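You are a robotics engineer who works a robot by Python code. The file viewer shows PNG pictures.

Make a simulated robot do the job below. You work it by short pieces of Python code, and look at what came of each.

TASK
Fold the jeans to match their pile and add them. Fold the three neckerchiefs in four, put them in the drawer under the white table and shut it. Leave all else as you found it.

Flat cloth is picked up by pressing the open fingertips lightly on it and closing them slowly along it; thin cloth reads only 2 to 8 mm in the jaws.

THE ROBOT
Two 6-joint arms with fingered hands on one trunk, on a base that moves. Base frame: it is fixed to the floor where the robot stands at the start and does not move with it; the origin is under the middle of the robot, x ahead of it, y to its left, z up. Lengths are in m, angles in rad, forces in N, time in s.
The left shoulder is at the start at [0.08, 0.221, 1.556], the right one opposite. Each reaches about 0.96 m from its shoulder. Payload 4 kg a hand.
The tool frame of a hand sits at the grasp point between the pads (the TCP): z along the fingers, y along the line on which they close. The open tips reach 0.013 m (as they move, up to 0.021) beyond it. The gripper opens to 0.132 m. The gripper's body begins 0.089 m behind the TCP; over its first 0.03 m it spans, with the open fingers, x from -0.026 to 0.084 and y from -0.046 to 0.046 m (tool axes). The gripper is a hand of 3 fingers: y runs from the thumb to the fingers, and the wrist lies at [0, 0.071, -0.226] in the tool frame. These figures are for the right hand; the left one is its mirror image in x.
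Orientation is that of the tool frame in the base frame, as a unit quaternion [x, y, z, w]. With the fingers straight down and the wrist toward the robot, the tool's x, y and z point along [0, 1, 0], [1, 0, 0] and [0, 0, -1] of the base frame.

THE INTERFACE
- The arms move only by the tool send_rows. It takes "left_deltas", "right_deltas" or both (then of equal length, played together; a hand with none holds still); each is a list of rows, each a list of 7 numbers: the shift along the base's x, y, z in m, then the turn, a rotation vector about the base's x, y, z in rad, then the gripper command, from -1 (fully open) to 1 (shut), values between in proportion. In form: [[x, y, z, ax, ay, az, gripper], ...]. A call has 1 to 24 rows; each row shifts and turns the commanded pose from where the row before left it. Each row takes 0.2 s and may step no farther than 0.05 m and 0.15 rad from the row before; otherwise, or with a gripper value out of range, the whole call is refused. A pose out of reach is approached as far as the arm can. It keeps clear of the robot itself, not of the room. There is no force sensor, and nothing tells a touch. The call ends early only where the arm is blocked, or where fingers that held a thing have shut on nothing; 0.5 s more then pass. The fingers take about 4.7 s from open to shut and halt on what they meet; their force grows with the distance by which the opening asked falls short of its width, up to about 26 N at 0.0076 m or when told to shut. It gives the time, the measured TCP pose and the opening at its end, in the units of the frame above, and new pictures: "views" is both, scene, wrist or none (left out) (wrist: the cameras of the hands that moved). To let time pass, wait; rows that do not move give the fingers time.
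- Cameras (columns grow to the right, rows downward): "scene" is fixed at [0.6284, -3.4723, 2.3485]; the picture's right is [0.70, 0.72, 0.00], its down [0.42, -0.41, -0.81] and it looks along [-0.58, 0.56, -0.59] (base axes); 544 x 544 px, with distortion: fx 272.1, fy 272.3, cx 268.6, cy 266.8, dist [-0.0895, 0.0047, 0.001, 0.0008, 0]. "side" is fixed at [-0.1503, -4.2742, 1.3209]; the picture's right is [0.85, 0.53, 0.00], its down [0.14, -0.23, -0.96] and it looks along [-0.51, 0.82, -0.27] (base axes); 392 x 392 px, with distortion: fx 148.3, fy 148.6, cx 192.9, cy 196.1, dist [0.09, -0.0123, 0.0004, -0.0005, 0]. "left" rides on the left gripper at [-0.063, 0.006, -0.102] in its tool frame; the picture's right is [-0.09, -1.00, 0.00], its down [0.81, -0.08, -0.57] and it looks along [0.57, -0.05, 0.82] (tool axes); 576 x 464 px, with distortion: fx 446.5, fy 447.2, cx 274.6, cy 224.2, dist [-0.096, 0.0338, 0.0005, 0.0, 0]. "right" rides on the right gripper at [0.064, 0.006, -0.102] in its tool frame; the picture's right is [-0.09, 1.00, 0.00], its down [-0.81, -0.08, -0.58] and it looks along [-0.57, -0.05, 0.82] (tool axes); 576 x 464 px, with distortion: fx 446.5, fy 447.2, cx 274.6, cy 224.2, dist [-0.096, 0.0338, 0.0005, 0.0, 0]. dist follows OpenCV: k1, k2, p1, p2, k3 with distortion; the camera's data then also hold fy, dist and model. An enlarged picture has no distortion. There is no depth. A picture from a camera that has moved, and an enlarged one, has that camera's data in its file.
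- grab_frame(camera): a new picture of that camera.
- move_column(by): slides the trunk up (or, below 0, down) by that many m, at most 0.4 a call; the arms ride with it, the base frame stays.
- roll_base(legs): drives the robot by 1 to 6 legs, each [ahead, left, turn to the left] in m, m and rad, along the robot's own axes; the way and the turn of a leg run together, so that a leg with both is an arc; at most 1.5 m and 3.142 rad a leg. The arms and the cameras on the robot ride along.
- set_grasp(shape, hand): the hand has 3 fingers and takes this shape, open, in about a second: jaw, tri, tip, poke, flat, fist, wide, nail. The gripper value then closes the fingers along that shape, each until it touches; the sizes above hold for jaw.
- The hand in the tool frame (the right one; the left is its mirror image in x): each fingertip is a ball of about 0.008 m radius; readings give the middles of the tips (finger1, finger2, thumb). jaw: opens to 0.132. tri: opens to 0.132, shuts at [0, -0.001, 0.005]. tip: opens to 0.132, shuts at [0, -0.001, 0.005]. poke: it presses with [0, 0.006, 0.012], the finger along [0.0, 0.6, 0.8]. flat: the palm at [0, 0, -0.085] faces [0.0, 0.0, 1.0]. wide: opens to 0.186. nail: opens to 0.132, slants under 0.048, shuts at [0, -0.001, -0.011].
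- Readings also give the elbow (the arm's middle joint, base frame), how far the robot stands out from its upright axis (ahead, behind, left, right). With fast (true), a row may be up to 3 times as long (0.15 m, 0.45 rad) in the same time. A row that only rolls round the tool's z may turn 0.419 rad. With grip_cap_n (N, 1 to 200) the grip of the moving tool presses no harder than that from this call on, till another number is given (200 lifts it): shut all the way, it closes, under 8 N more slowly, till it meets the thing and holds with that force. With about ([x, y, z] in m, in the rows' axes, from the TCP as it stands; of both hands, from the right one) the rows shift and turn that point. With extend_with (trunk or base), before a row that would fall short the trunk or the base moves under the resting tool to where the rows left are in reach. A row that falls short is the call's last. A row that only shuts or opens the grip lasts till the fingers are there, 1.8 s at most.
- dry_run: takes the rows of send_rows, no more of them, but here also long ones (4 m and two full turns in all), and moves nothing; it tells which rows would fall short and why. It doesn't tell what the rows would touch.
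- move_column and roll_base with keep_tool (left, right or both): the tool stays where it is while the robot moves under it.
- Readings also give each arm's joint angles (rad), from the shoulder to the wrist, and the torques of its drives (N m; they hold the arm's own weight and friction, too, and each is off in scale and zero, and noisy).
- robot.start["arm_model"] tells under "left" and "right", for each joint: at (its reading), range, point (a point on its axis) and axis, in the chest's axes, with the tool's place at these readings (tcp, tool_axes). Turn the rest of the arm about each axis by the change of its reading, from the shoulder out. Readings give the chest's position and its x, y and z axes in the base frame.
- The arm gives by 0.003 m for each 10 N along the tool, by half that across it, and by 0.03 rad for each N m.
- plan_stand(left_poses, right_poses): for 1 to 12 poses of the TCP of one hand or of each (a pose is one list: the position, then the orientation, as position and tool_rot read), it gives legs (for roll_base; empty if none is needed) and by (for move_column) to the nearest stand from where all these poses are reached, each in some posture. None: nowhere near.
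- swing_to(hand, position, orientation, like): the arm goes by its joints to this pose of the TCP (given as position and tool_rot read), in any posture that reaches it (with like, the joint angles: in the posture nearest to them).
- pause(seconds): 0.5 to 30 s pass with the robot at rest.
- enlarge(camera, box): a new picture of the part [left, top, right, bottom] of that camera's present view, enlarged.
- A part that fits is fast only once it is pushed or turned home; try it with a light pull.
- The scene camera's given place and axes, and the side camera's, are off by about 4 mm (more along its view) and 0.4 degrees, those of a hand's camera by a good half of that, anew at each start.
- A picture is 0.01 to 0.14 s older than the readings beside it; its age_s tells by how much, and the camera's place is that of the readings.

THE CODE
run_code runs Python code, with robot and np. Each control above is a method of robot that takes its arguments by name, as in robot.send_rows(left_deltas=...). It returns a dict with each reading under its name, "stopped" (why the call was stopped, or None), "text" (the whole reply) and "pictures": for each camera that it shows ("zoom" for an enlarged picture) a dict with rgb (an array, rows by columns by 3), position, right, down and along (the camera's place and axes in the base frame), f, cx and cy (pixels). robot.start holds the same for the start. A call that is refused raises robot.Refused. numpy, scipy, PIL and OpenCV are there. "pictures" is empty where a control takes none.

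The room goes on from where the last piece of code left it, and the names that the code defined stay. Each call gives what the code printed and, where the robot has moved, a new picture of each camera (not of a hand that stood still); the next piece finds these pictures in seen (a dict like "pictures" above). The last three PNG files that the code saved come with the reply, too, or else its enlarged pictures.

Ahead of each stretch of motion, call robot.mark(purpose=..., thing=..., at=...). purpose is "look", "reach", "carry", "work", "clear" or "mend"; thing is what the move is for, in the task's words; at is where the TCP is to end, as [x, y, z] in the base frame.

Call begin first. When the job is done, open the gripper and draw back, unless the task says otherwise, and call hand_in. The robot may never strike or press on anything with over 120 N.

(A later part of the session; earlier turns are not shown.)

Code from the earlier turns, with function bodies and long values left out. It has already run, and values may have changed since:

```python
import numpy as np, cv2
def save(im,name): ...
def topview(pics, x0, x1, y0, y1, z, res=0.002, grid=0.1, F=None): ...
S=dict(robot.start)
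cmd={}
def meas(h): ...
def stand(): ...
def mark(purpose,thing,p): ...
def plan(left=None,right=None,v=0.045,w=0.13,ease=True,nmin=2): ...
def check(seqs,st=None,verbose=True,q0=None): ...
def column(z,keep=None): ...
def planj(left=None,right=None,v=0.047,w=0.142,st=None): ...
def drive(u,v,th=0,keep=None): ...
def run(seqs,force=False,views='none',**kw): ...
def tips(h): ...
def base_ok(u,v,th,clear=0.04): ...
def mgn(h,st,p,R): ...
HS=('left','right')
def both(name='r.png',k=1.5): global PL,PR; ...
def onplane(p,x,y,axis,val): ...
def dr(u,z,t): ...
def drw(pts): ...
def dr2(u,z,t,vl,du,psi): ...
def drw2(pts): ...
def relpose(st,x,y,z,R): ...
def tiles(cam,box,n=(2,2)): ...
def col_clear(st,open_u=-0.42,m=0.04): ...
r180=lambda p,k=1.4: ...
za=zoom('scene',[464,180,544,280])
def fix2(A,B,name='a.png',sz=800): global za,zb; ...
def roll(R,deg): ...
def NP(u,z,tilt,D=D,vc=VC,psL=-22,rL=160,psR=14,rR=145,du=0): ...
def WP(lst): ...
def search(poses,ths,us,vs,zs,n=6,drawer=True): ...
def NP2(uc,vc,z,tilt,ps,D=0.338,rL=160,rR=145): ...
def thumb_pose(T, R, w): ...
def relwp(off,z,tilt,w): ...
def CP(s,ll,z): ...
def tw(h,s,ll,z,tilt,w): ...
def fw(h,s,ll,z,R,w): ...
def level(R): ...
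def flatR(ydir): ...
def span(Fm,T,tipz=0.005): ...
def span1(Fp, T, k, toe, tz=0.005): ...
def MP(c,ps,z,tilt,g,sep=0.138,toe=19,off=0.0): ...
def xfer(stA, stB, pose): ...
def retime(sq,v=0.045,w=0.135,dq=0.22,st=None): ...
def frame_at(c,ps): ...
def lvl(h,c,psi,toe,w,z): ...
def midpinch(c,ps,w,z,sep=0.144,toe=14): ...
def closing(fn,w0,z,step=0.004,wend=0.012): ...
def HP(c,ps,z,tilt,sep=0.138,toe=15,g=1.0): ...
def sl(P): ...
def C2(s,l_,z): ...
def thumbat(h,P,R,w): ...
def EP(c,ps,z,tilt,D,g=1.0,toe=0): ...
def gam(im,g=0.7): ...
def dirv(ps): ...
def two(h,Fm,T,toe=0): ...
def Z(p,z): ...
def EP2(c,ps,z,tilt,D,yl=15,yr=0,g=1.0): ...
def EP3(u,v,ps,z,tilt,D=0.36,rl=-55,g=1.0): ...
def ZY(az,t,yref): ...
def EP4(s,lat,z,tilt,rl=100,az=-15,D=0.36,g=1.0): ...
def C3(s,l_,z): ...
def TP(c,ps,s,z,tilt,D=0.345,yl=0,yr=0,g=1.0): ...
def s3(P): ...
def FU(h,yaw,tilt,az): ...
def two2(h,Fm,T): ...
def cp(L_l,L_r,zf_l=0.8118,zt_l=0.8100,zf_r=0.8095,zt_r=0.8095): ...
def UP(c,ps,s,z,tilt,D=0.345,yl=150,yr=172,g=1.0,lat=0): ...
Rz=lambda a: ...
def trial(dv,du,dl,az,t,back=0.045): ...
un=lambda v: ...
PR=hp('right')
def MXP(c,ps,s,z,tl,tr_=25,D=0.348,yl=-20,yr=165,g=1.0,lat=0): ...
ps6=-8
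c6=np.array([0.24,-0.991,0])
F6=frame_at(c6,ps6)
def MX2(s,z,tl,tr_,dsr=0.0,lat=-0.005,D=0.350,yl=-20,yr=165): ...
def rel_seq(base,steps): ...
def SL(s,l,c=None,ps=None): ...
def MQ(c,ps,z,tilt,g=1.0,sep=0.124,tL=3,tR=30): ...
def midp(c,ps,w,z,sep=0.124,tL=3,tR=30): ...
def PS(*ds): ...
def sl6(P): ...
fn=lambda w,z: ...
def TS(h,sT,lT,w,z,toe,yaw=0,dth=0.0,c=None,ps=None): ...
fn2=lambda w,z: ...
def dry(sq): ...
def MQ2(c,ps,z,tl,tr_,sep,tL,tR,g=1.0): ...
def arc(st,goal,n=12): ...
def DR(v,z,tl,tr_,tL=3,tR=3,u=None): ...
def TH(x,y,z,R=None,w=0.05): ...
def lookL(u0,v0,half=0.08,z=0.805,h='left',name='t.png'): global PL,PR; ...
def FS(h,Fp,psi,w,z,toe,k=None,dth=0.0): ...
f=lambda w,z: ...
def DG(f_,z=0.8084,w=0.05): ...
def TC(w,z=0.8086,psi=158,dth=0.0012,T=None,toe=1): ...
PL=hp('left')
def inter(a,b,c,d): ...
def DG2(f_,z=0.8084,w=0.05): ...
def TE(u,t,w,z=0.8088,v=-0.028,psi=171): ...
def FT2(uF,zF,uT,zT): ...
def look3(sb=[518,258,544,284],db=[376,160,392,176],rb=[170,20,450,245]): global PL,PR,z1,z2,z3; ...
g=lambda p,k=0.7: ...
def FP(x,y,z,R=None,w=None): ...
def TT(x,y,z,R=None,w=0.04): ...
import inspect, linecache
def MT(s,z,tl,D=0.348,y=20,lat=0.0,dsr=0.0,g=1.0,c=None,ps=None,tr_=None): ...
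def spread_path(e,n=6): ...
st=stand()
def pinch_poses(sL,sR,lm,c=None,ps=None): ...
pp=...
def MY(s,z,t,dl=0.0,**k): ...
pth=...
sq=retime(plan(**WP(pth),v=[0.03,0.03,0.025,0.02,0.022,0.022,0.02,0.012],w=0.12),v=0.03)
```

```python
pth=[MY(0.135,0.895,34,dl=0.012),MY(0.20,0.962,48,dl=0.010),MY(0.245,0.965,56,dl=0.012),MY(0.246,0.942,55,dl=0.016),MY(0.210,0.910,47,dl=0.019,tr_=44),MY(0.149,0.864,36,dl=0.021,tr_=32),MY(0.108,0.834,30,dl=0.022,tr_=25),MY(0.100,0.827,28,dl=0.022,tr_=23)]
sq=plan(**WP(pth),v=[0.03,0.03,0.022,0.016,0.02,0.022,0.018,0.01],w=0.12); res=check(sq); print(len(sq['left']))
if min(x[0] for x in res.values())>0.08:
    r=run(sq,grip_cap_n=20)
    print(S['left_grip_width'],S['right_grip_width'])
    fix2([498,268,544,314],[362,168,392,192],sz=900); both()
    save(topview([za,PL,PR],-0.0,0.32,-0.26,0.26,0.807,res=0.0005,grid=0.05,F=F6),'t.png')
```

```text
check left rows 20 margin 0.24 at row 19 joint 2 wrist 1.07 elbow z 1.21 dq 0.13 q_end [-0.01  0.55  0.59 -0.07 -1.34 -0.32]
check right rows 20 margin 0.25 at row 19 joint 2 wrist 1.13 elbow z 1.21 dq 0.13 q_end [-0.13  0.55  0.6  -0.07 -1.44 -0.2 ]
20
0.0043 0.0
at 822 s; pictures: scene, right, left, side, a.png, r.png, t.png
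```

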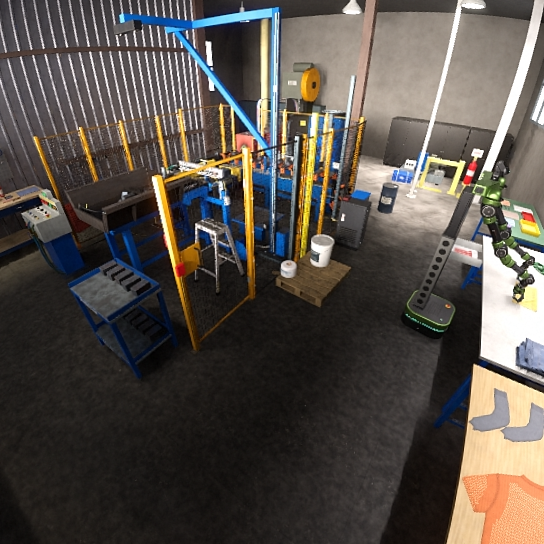

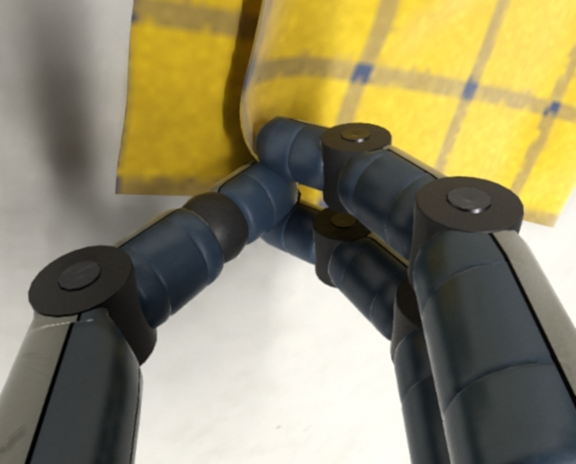

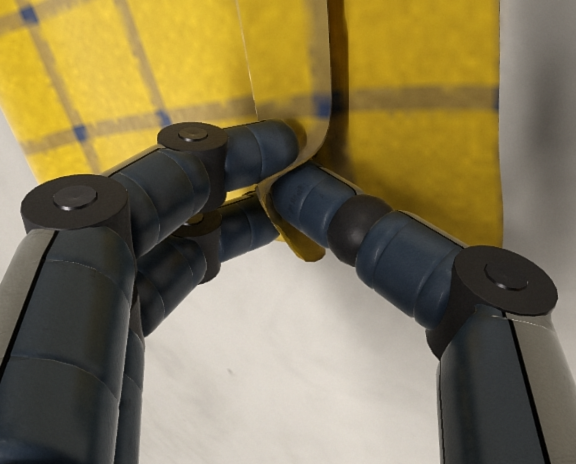

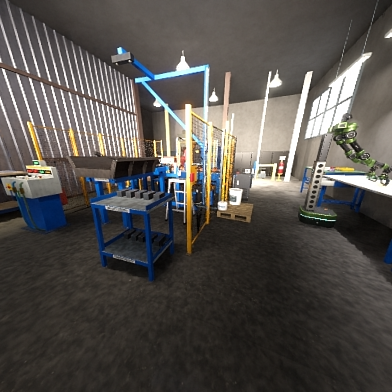

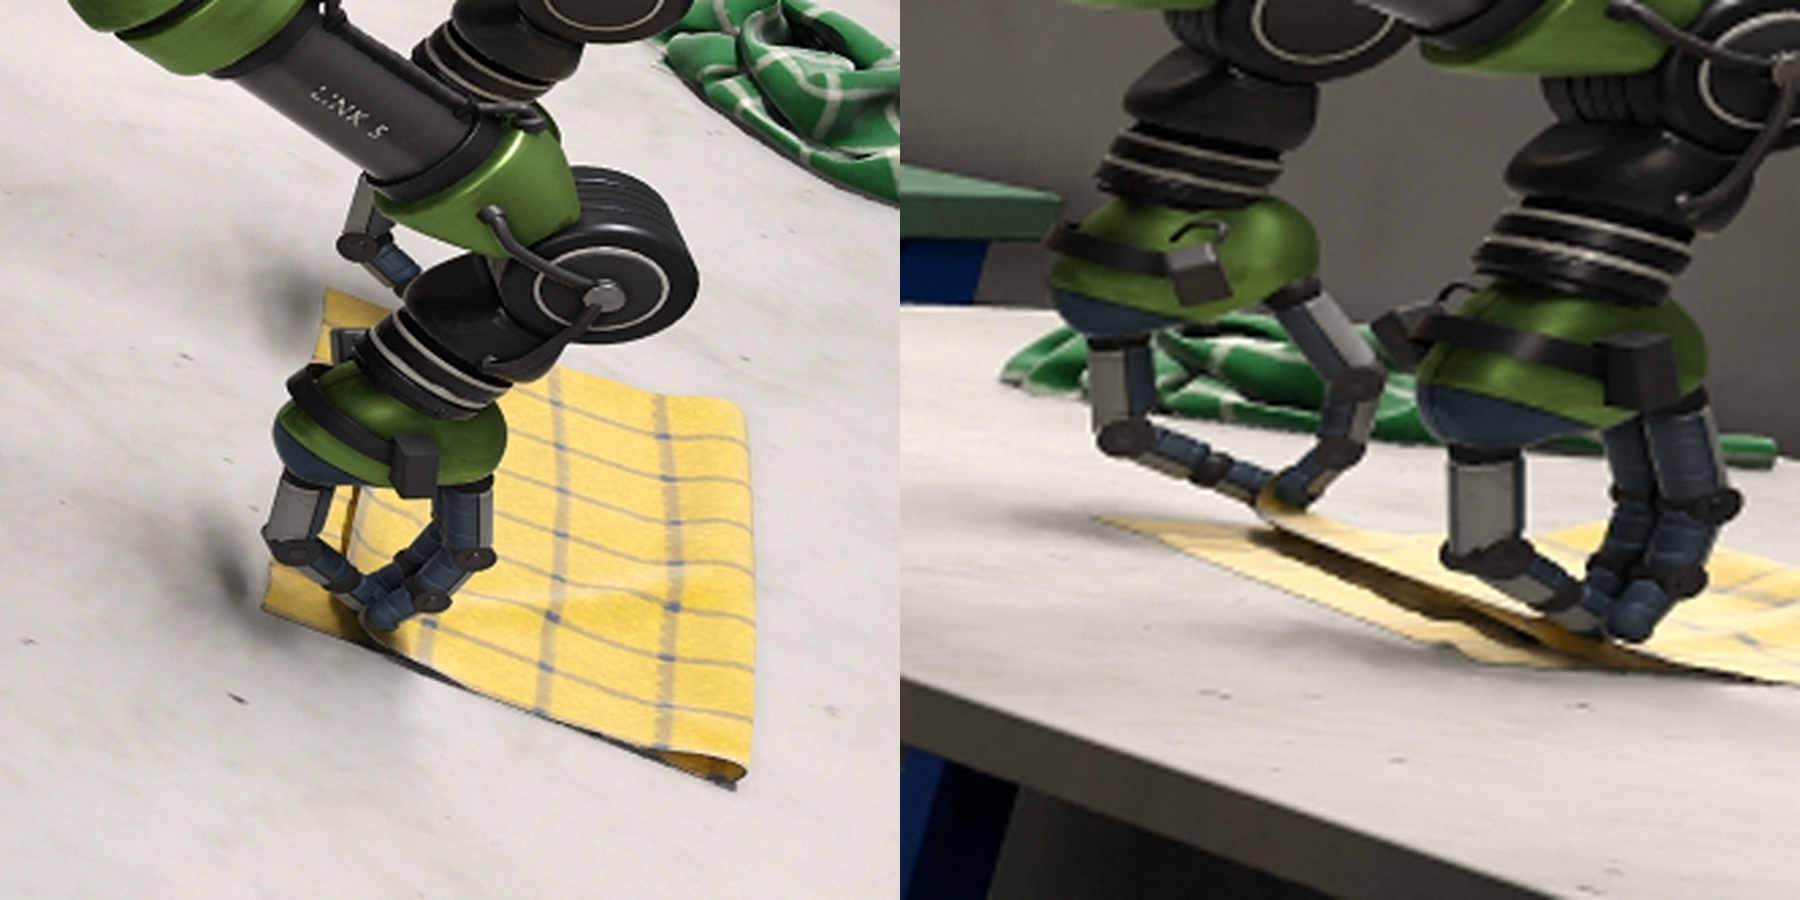

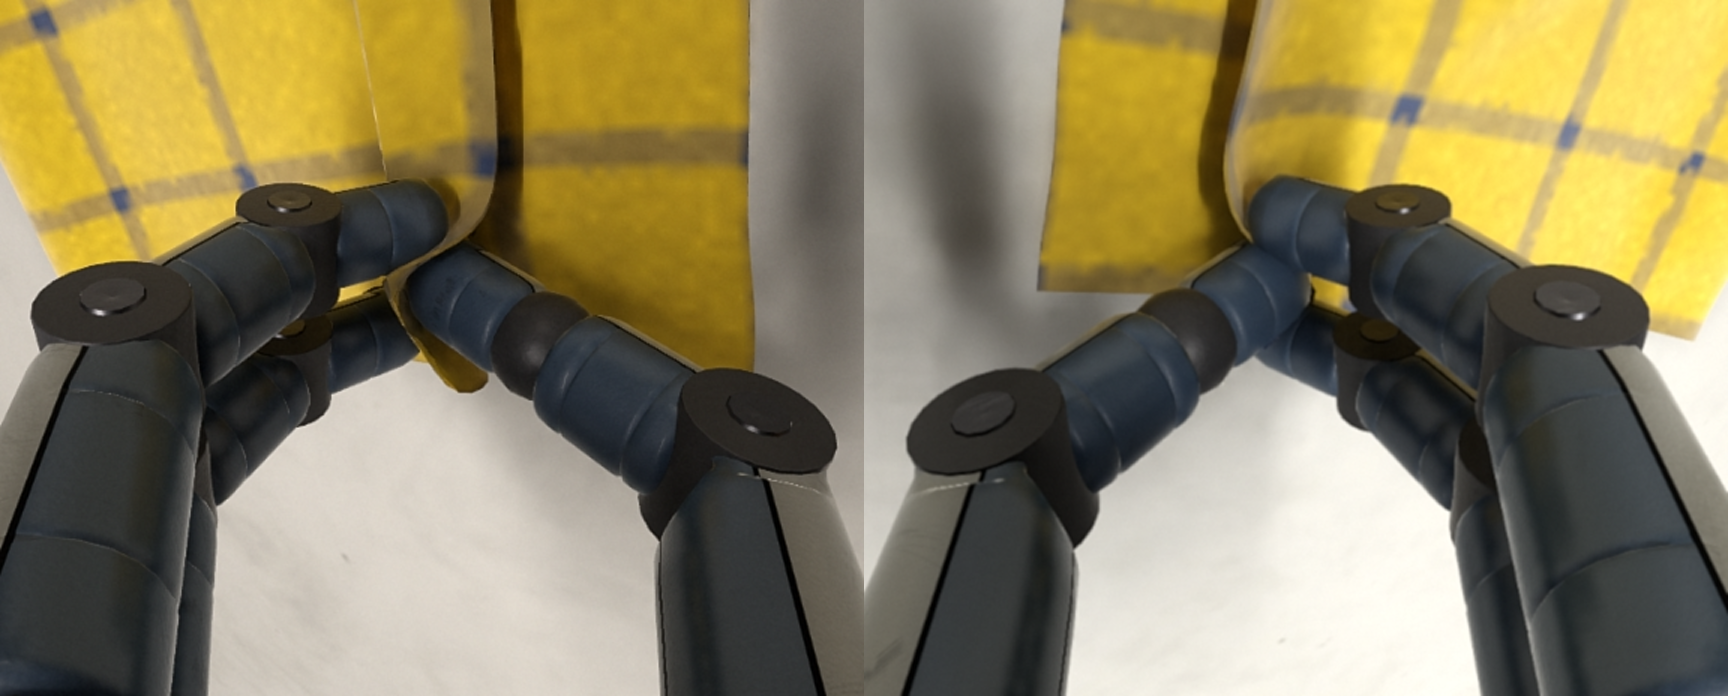

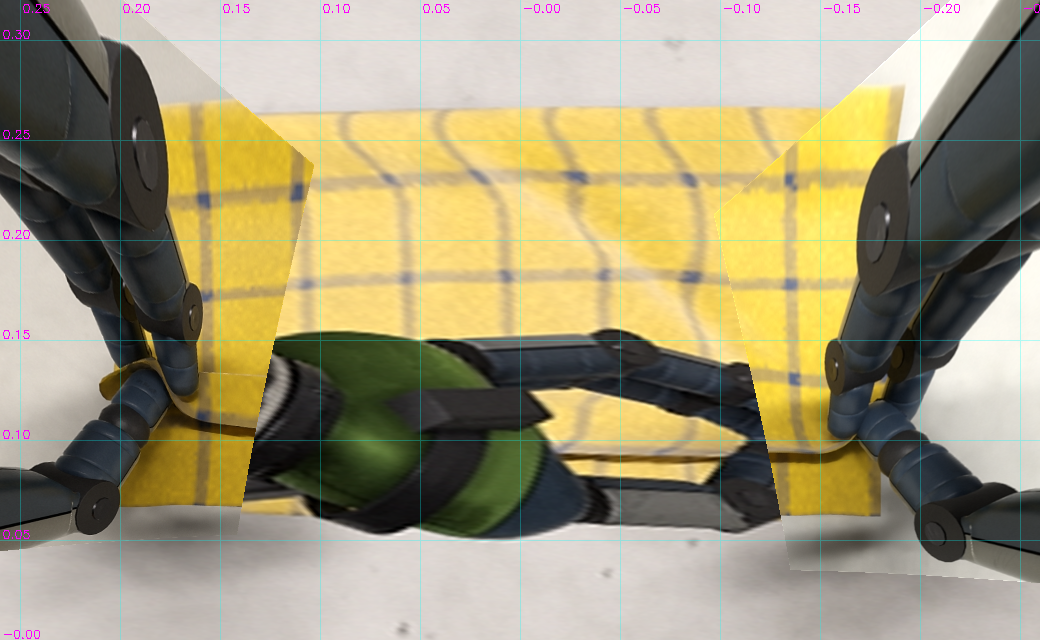

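```python
psR=ps6; b=pth[-1]
sq=rel_seq(b,[(0.016,0.006,0.002),(0.026,0.014,0.004),(0.036,0.022,0.007),(0.044,0.030,0.010),(0.05,0.036,0.018),(0.05,0.040,0.035),(0.05,0.042,0.05)])
check(sq)
mark('clear','yellow neckerchief',sq['left'][-1][0]+[0,0,0.04])
r=run(sq)
r=column(1.578)
fix2([498,268,544,314],[362,168,392,192],sz=900); both()
save(topview([za,PL,PR],-0.0,0.32,-0.26,0.26,0.806,res=0.0005,grid=0.05,F=F6),'t.png')
```

```text
check left rows 7 margin 0.31 at row 0 joint 2 wrist 1.37 elbow z 1.19 dq 0.10 q_end [ 0.02  0.3   1.14 -0.08 -1.64 -0.37]
check right rows 7 margin 0.27 at row 6 joint 4 wrist 1.47 elbow z 1.19 dq 0.10 q_end [-0.11  0.3   1.15 -0.07 -1.74 -0.24]
at 825 s; pictures: scene, right, left, side, a.png, r.png, t.png
```

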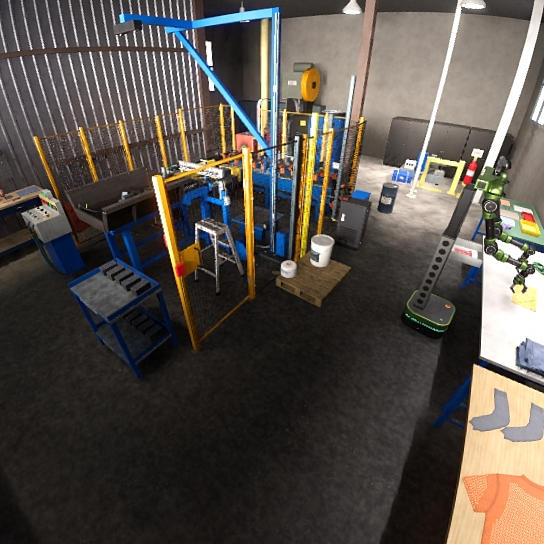

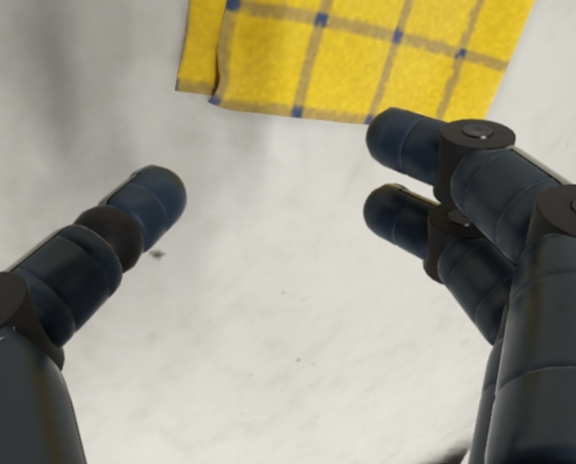

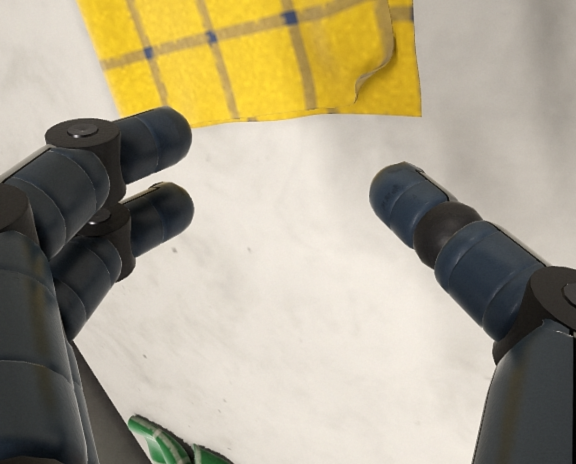

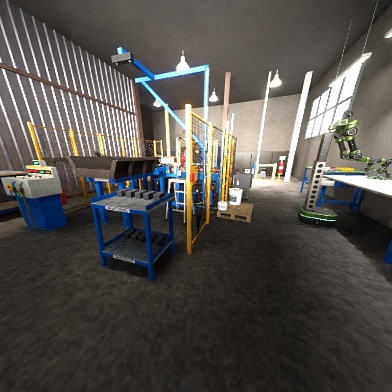

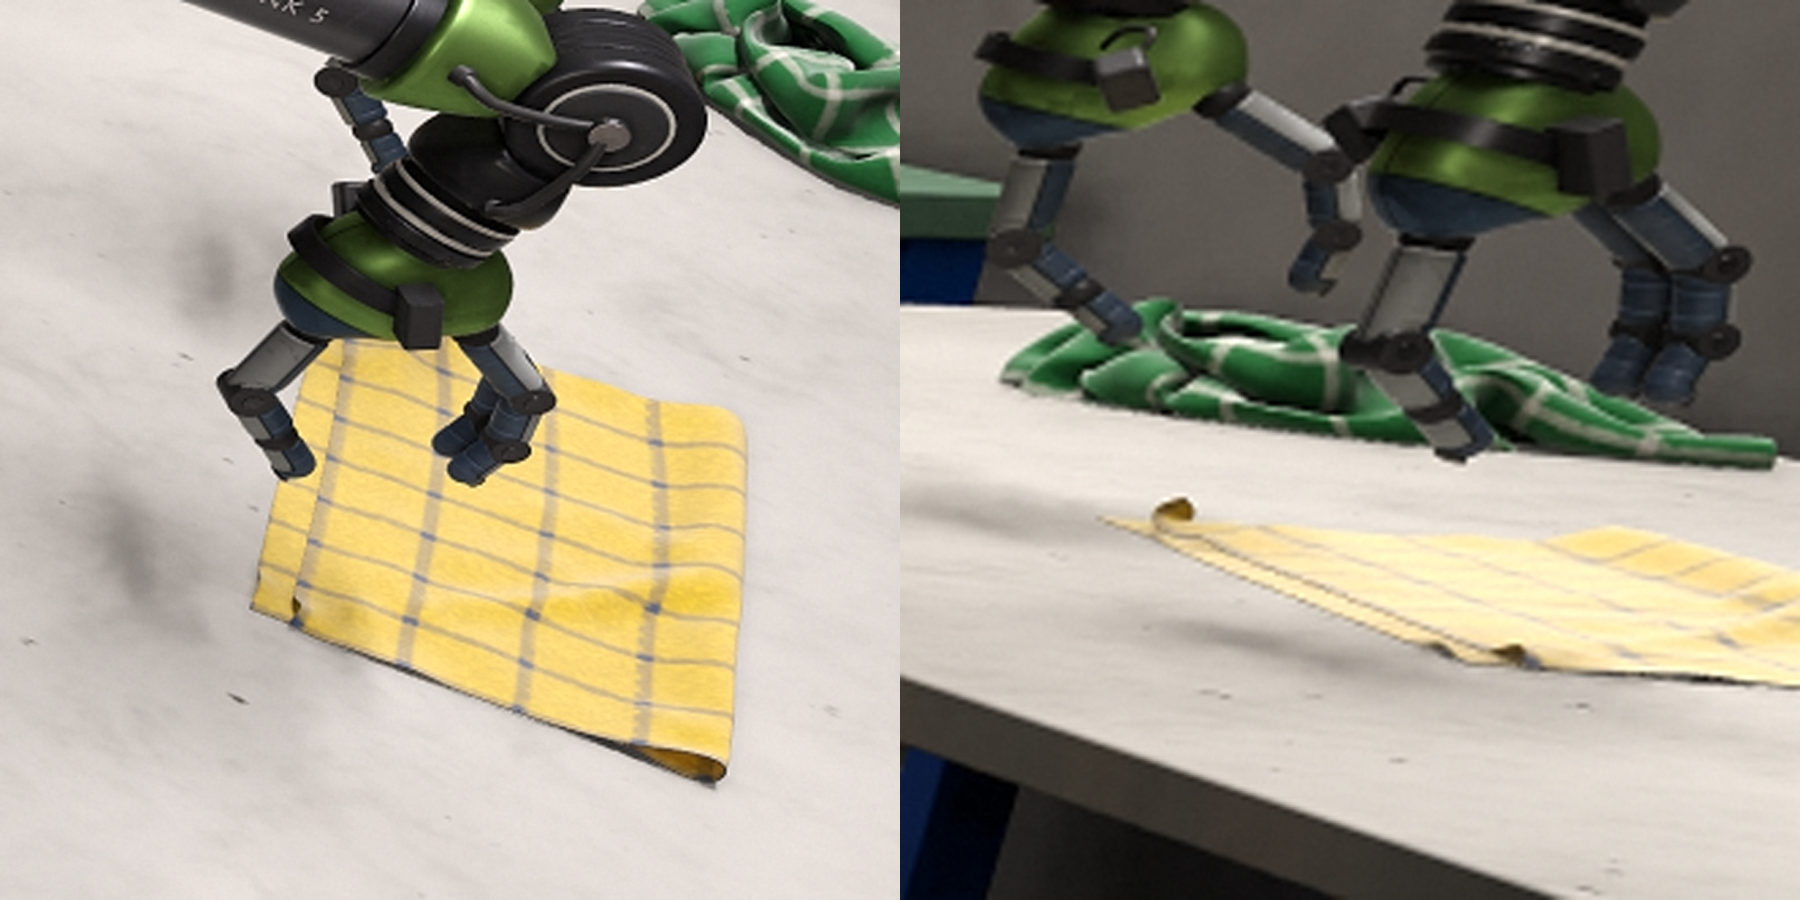

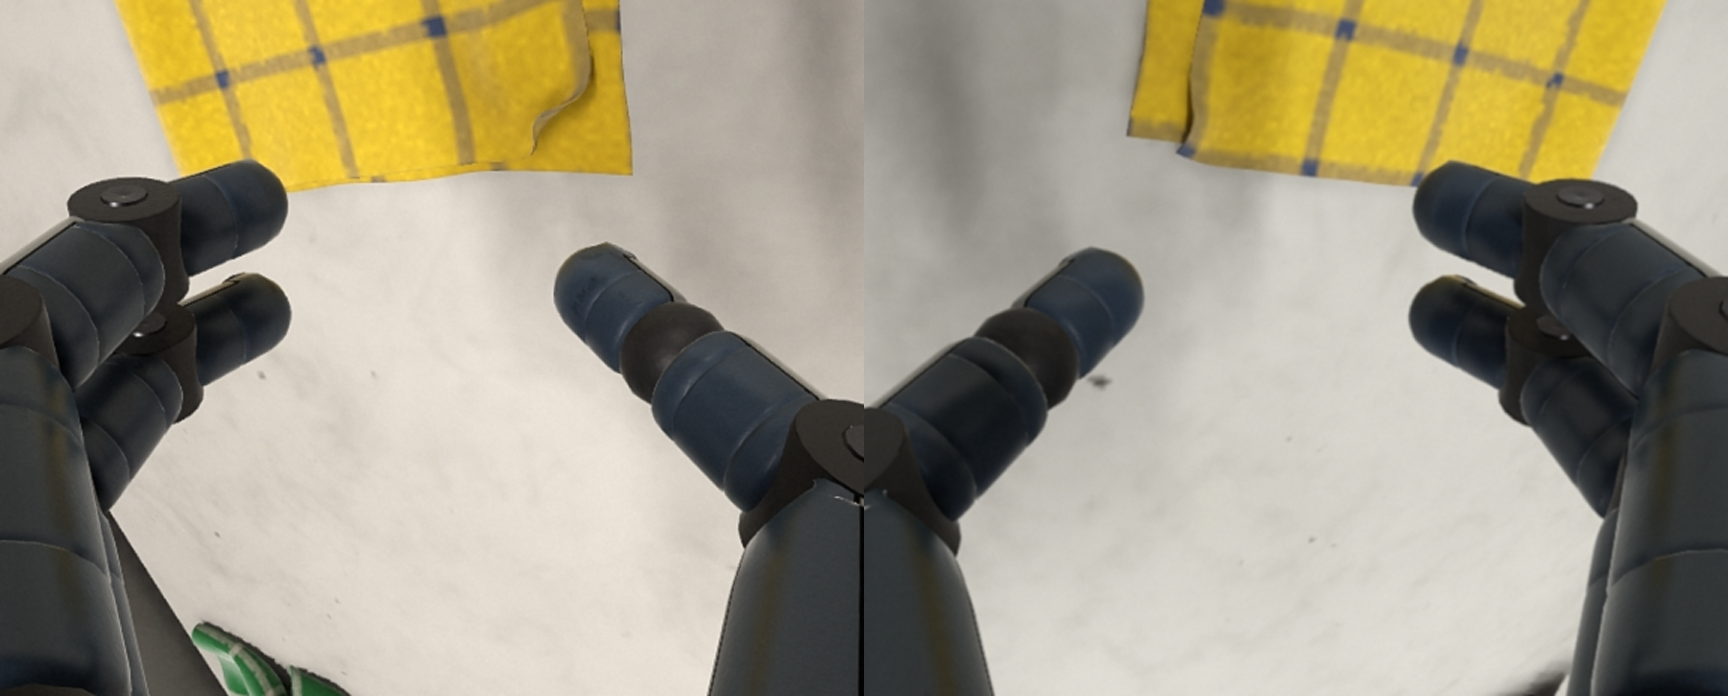

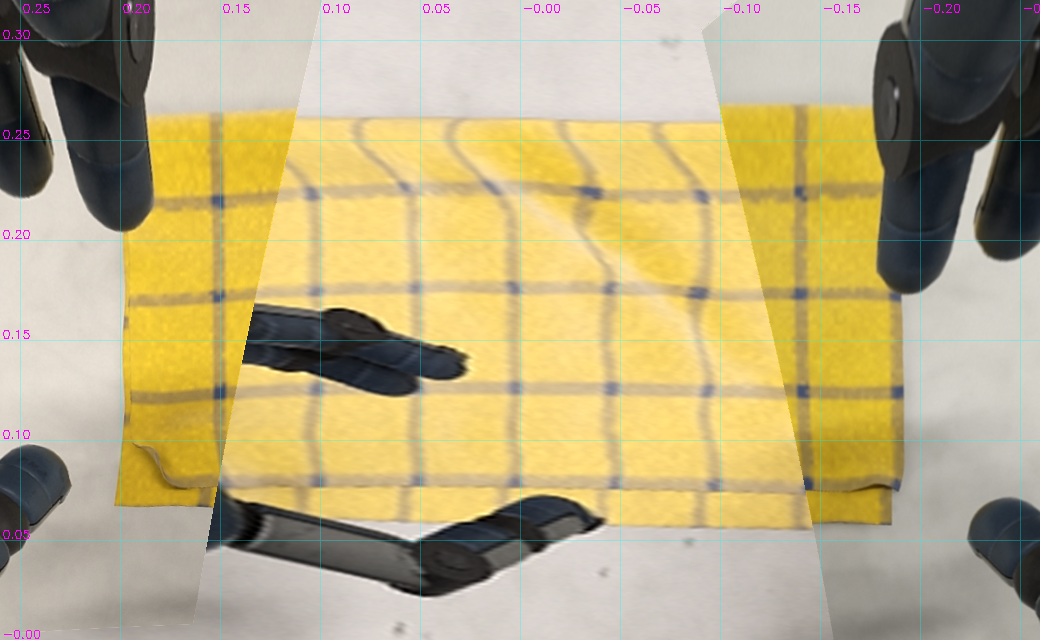

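```python
stN=(-0.042,-1.07,np.radians(38),stand()[3]); st=stand()
print(base_ok(*stN[:3]),[base_ok(*s,clear=0.03) for s in arc(st,stN)])
fn2=lambda w,z,lt=-0.019,sL=0.0795,sR=0.237: {'left':TS('left',sL,lt,w,z,3),'right':TS('right',sR,lt+0.002,w,z,12,dth=0.0005)}
print([round(float(mgn(h,stN,p,R)[0]),2) for h,p,R in pinch_poses(0.0795,0.237,0.016)])
hv={'left':TS('left',0.0775,-0.019,0.05,0.856,4),'right':TS('right',0.239,-0.017,0.05,0.856,15,dth=0.002)}
tg={h:xfer(stN,st,hv[h]) for h in HS}
for h in HS: print(h,tg[h][0].round(3),mgn(h,st,*tg[h][:2]))
sq=retime(planj(left=[tg['left']],right=[tg['right']]))
check(sq); print(dry(sq))
for k in range(0,len(sq['left']),2): print(k,sq['left'][k][0].round(3),sq['right'][k][0].round(3),np.linalg.norm(sq['left'][k][0]-sq['right'][k][0]).round(3))
```

```text
True [True, True, True, True, True, True, True, True, True, True, True, True]
[0.4, 0.37, 0.41, 0.42, 0.62, 0.31, 0.38, 0.24]
left [ 0.029 -1.145  0.861] (np.float64(0.7073537756626425), array([-0.83937643,  0.20735378,  1.07967862,  0.70552419, -1.2758668 ,
        1.37228629]))
right [ 0.126 -1.276  0.863] (np.float64(0.1890381829197887), array([ 0.13179784,  0.26296644,  0.99634568, -0.34238698, -1.81809182,
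       -0.99453665]))
check left rows 13 margin 0.39 at row 0 joint 4 wrist 1.28 elbow z 1.22 dq 0.16 q_end [-0.84  0.21  1.08  0.71 -1.28  1.37]
check right rows 13 margin 0.19 at row 12 joint 4 wrist 1.74 elbow z 1.23 dq 0.07 q_end [ 0.13  0.26  1.   -0.34 -1.82 -0.99]
[]
0 [ 0.347 -0.833  0.915] [ 0.269 -1.188  0.915] 0.364
2 [ 0.329 -0.914  0.907] [ 0.247 -1.208  0.902] 0.305
4 [ 0.29  -0.987  0.897] [ 0.223 -1.226  0.89 ] 0.248
6 [ 0.234 -1.048  0.885] [ 0.197 -1.242  0.88 ] 0.198
8 [ 0.166 -1.094  0.874] [ 0.171 -1.256  0.872] 0.162
10 [ 0.089 -1.128  0.865] [ 0.145 -1.268  0.866] 0.151
12 [ 0.029 -1.145  0.861] [ 0.126 -1.276  0.863] 0.163
at 825 s; pictures: scene, side
```

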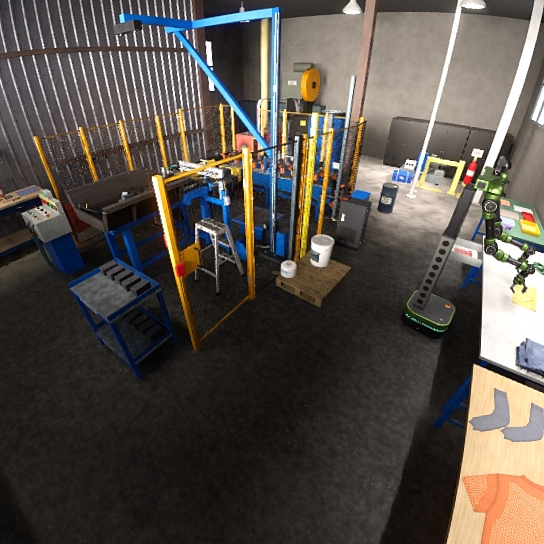

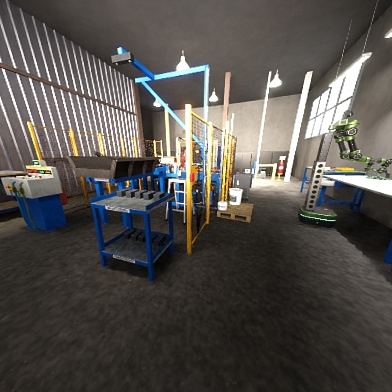

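```python
mark('reach','yellow neckerchief',fn2(0.05,0.808)['left'][0])
r=run(sq)
r=drive(*stN[:3]); print(stand(), r.get('stopped'))
fix2([498,268,544,314],[362,168,392,192],sz=900); both()
im=topview([za,PR,PL],0.03,0.29,-0.12,0.14,0.8045,res=0.0003,grid=0.02,F=F6)
save(np.clip((im/255.)**0.8*255,0,255).astype(np.uint8),'t.png')
for h in HS: print(h,[sl6(t).tolist() for t in tips(h)],[t[2].round(4) for t in tips(h)])
```

```text
(np.float64(-0.041527017702113714), np.float64(-1.0745844577327406), np.float64(0.6737635372450538), 1.5784) None
left [[0.0905, 0.0522], [0.0667, 0.0517], [0.0795, -0.0148]] [np.float64(0.8578), np.float64(0.8561), np.float64(0.8563)]
right [[0.2277, 0.055], [0.2512, 0.0559], [0.2402, -0.0118]] [np.float64(0.8649), np.float64(0.8593), np.float64(0.8571)]
at 831 s; pictures: scene, right, left, side, a.png, r.png, t.png
```

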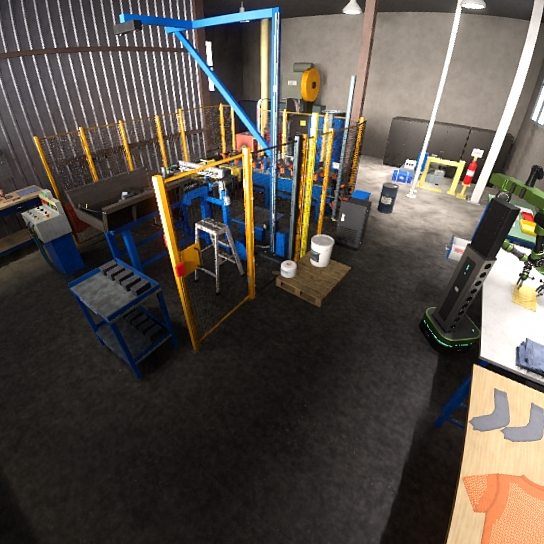

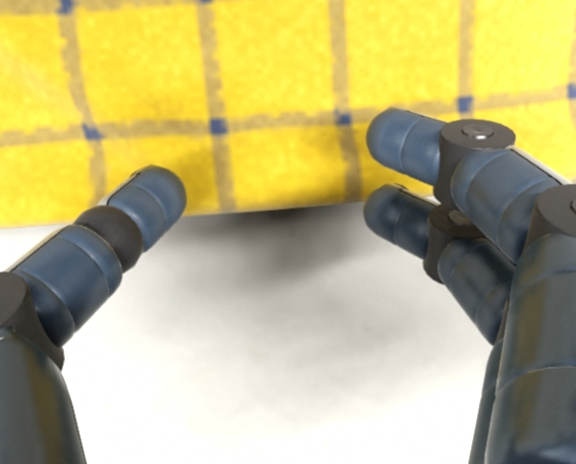

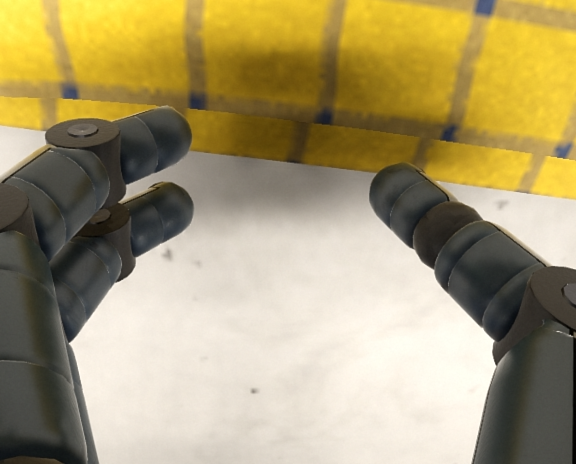

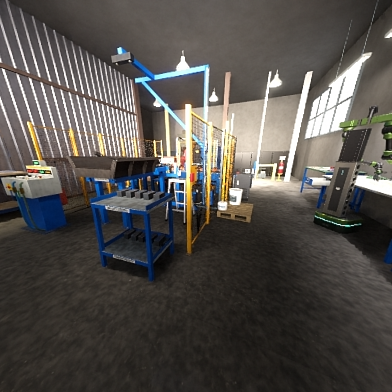

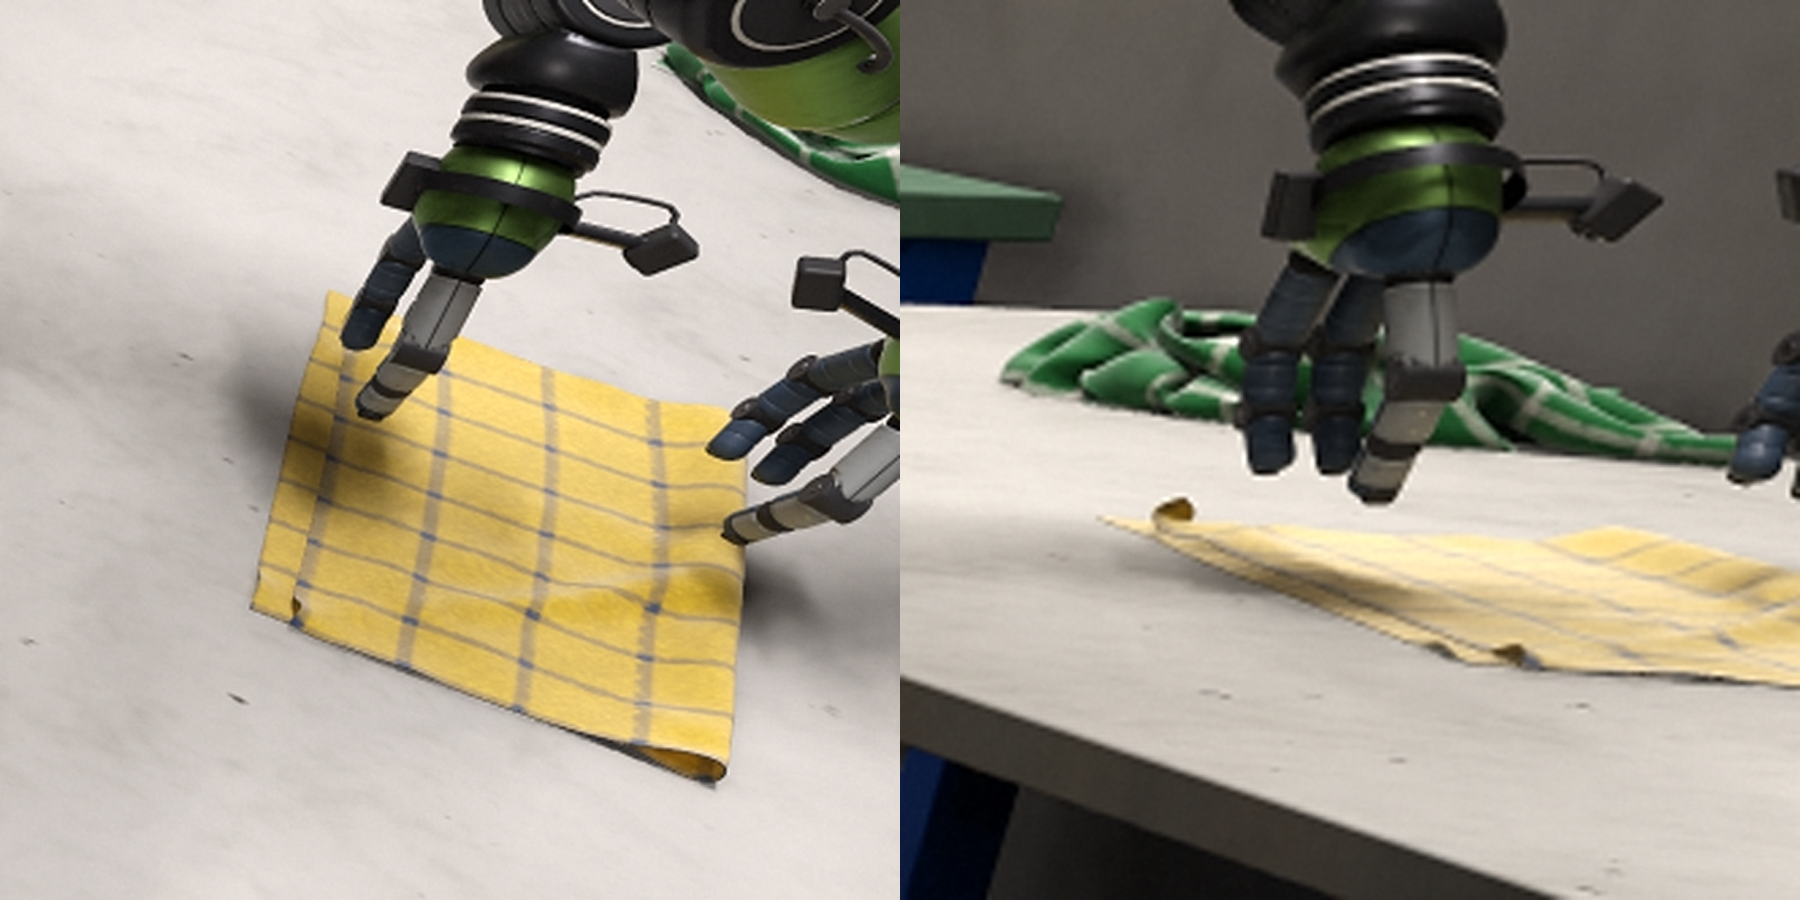

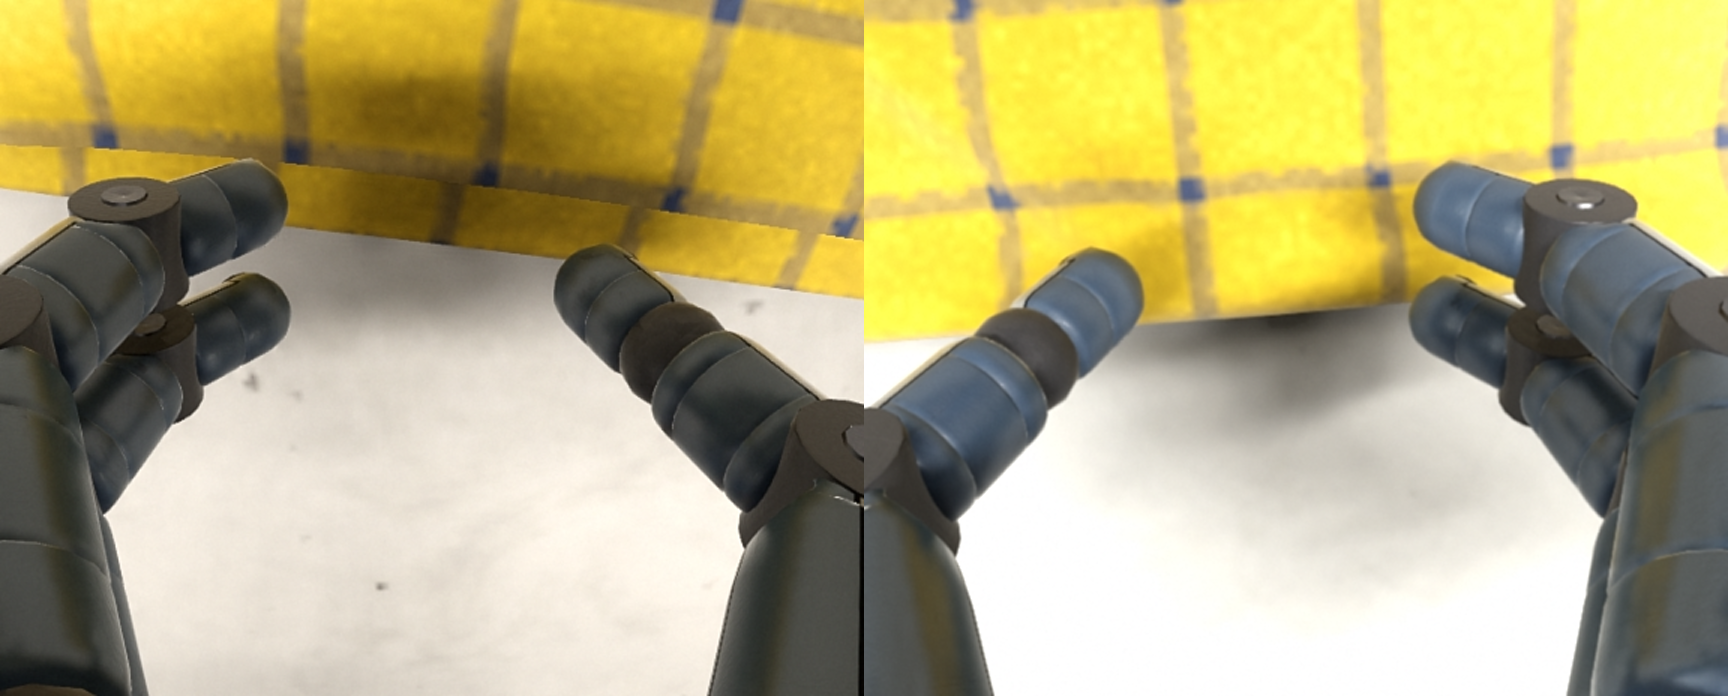

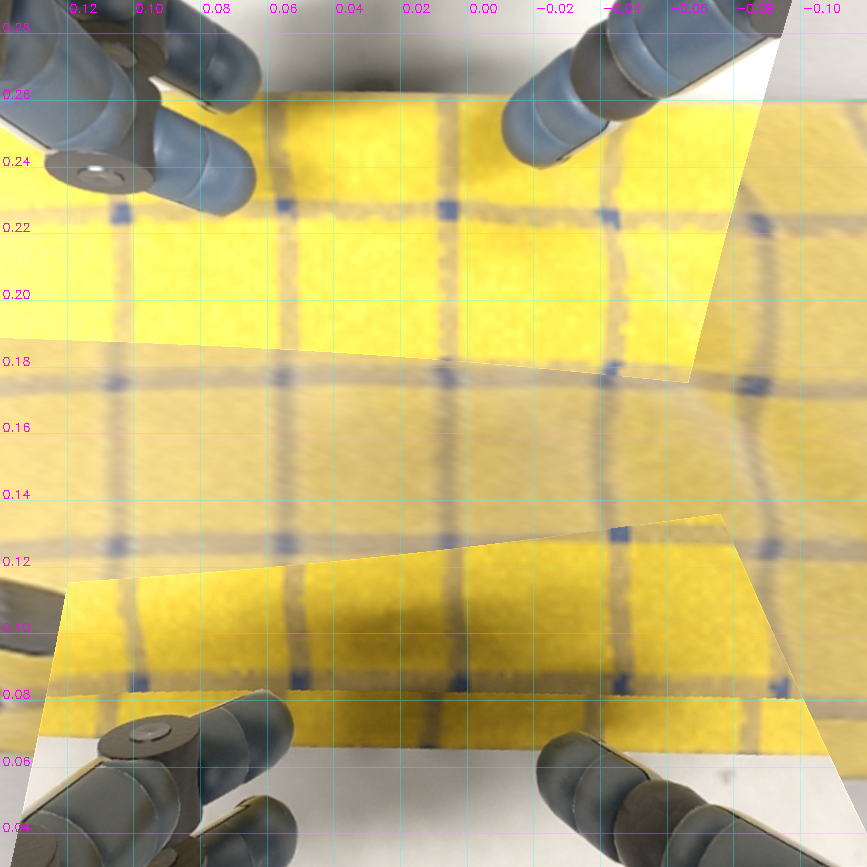

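```python
fn2=lambda w,z: {'left':TS('left',0.0858,-0.018,w,z,3),'right':TS('right',0.2385,-0.016,w,z,12,dth=0.0005)}
sq=plan(**WP([fn2(0.05,0.820),fn2(0.05,0.8080)]),v=[0.016,0.006])
rows=[fn2(w,0.8080) for w in (0.05,0.046,0.042,0.038,0.034,0.030,0.026,0.022)]
sq={h:sq[h]+WP(rows)[h] for h in HS}; check(sq)
r=run(sq,grip_cap_n=20)
for h in HS: print(h,S[h+'_grip_width'],[sl6(t).tolist() for t in tips(h)],[t[2].round(4) for t in tips(h)],(meas(h)[0]-cmd[h][0]).round(4))
fix2([498,268,544,314],[362,168,392,192],sz=900); both()
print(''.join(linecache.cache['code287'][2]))
```

```text
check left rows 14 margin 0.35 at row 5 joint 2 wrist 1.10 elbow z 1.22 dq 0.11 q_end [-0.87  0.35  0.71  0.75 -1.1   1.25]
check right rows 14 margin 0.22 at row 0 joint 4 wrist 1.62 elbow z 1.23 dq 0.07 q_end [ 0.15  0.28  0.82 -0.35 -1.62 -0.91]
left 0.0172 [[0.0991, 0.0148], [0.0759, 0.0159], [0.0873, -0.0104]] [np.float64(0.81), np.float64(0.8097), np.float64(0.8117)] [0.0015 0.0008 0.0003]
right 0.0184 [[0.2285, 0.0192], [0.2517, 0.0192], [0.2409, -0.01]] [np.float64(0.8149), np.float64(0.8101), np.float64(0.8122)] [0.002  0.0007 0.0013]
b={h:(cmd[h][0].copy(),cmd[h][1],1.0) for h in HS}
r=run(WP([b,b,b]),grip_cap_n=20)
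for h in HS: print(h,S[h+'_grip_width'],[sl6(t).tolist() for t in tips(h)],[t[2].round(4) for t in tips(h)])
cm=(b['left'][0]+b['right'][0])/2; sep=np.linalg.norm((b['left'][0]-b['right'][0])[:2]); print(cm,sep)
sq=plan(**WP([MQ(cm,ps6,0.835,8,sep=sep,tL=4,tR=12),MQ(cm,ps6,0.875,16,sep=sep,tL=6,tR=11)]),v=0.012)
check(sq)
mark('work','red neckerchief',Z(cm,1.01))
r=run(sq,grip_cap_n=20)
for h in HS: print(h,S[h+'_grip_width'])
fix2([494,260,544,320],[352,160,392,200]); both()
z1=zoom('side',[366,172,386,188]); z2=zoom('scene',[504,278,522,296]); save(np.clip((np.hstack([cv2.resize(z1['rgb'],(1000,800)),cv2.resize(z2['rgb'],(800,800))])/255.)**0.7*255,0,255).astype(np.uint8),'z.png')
at 835 s; pictures: scene, right, left, side, a.png, r.png
```

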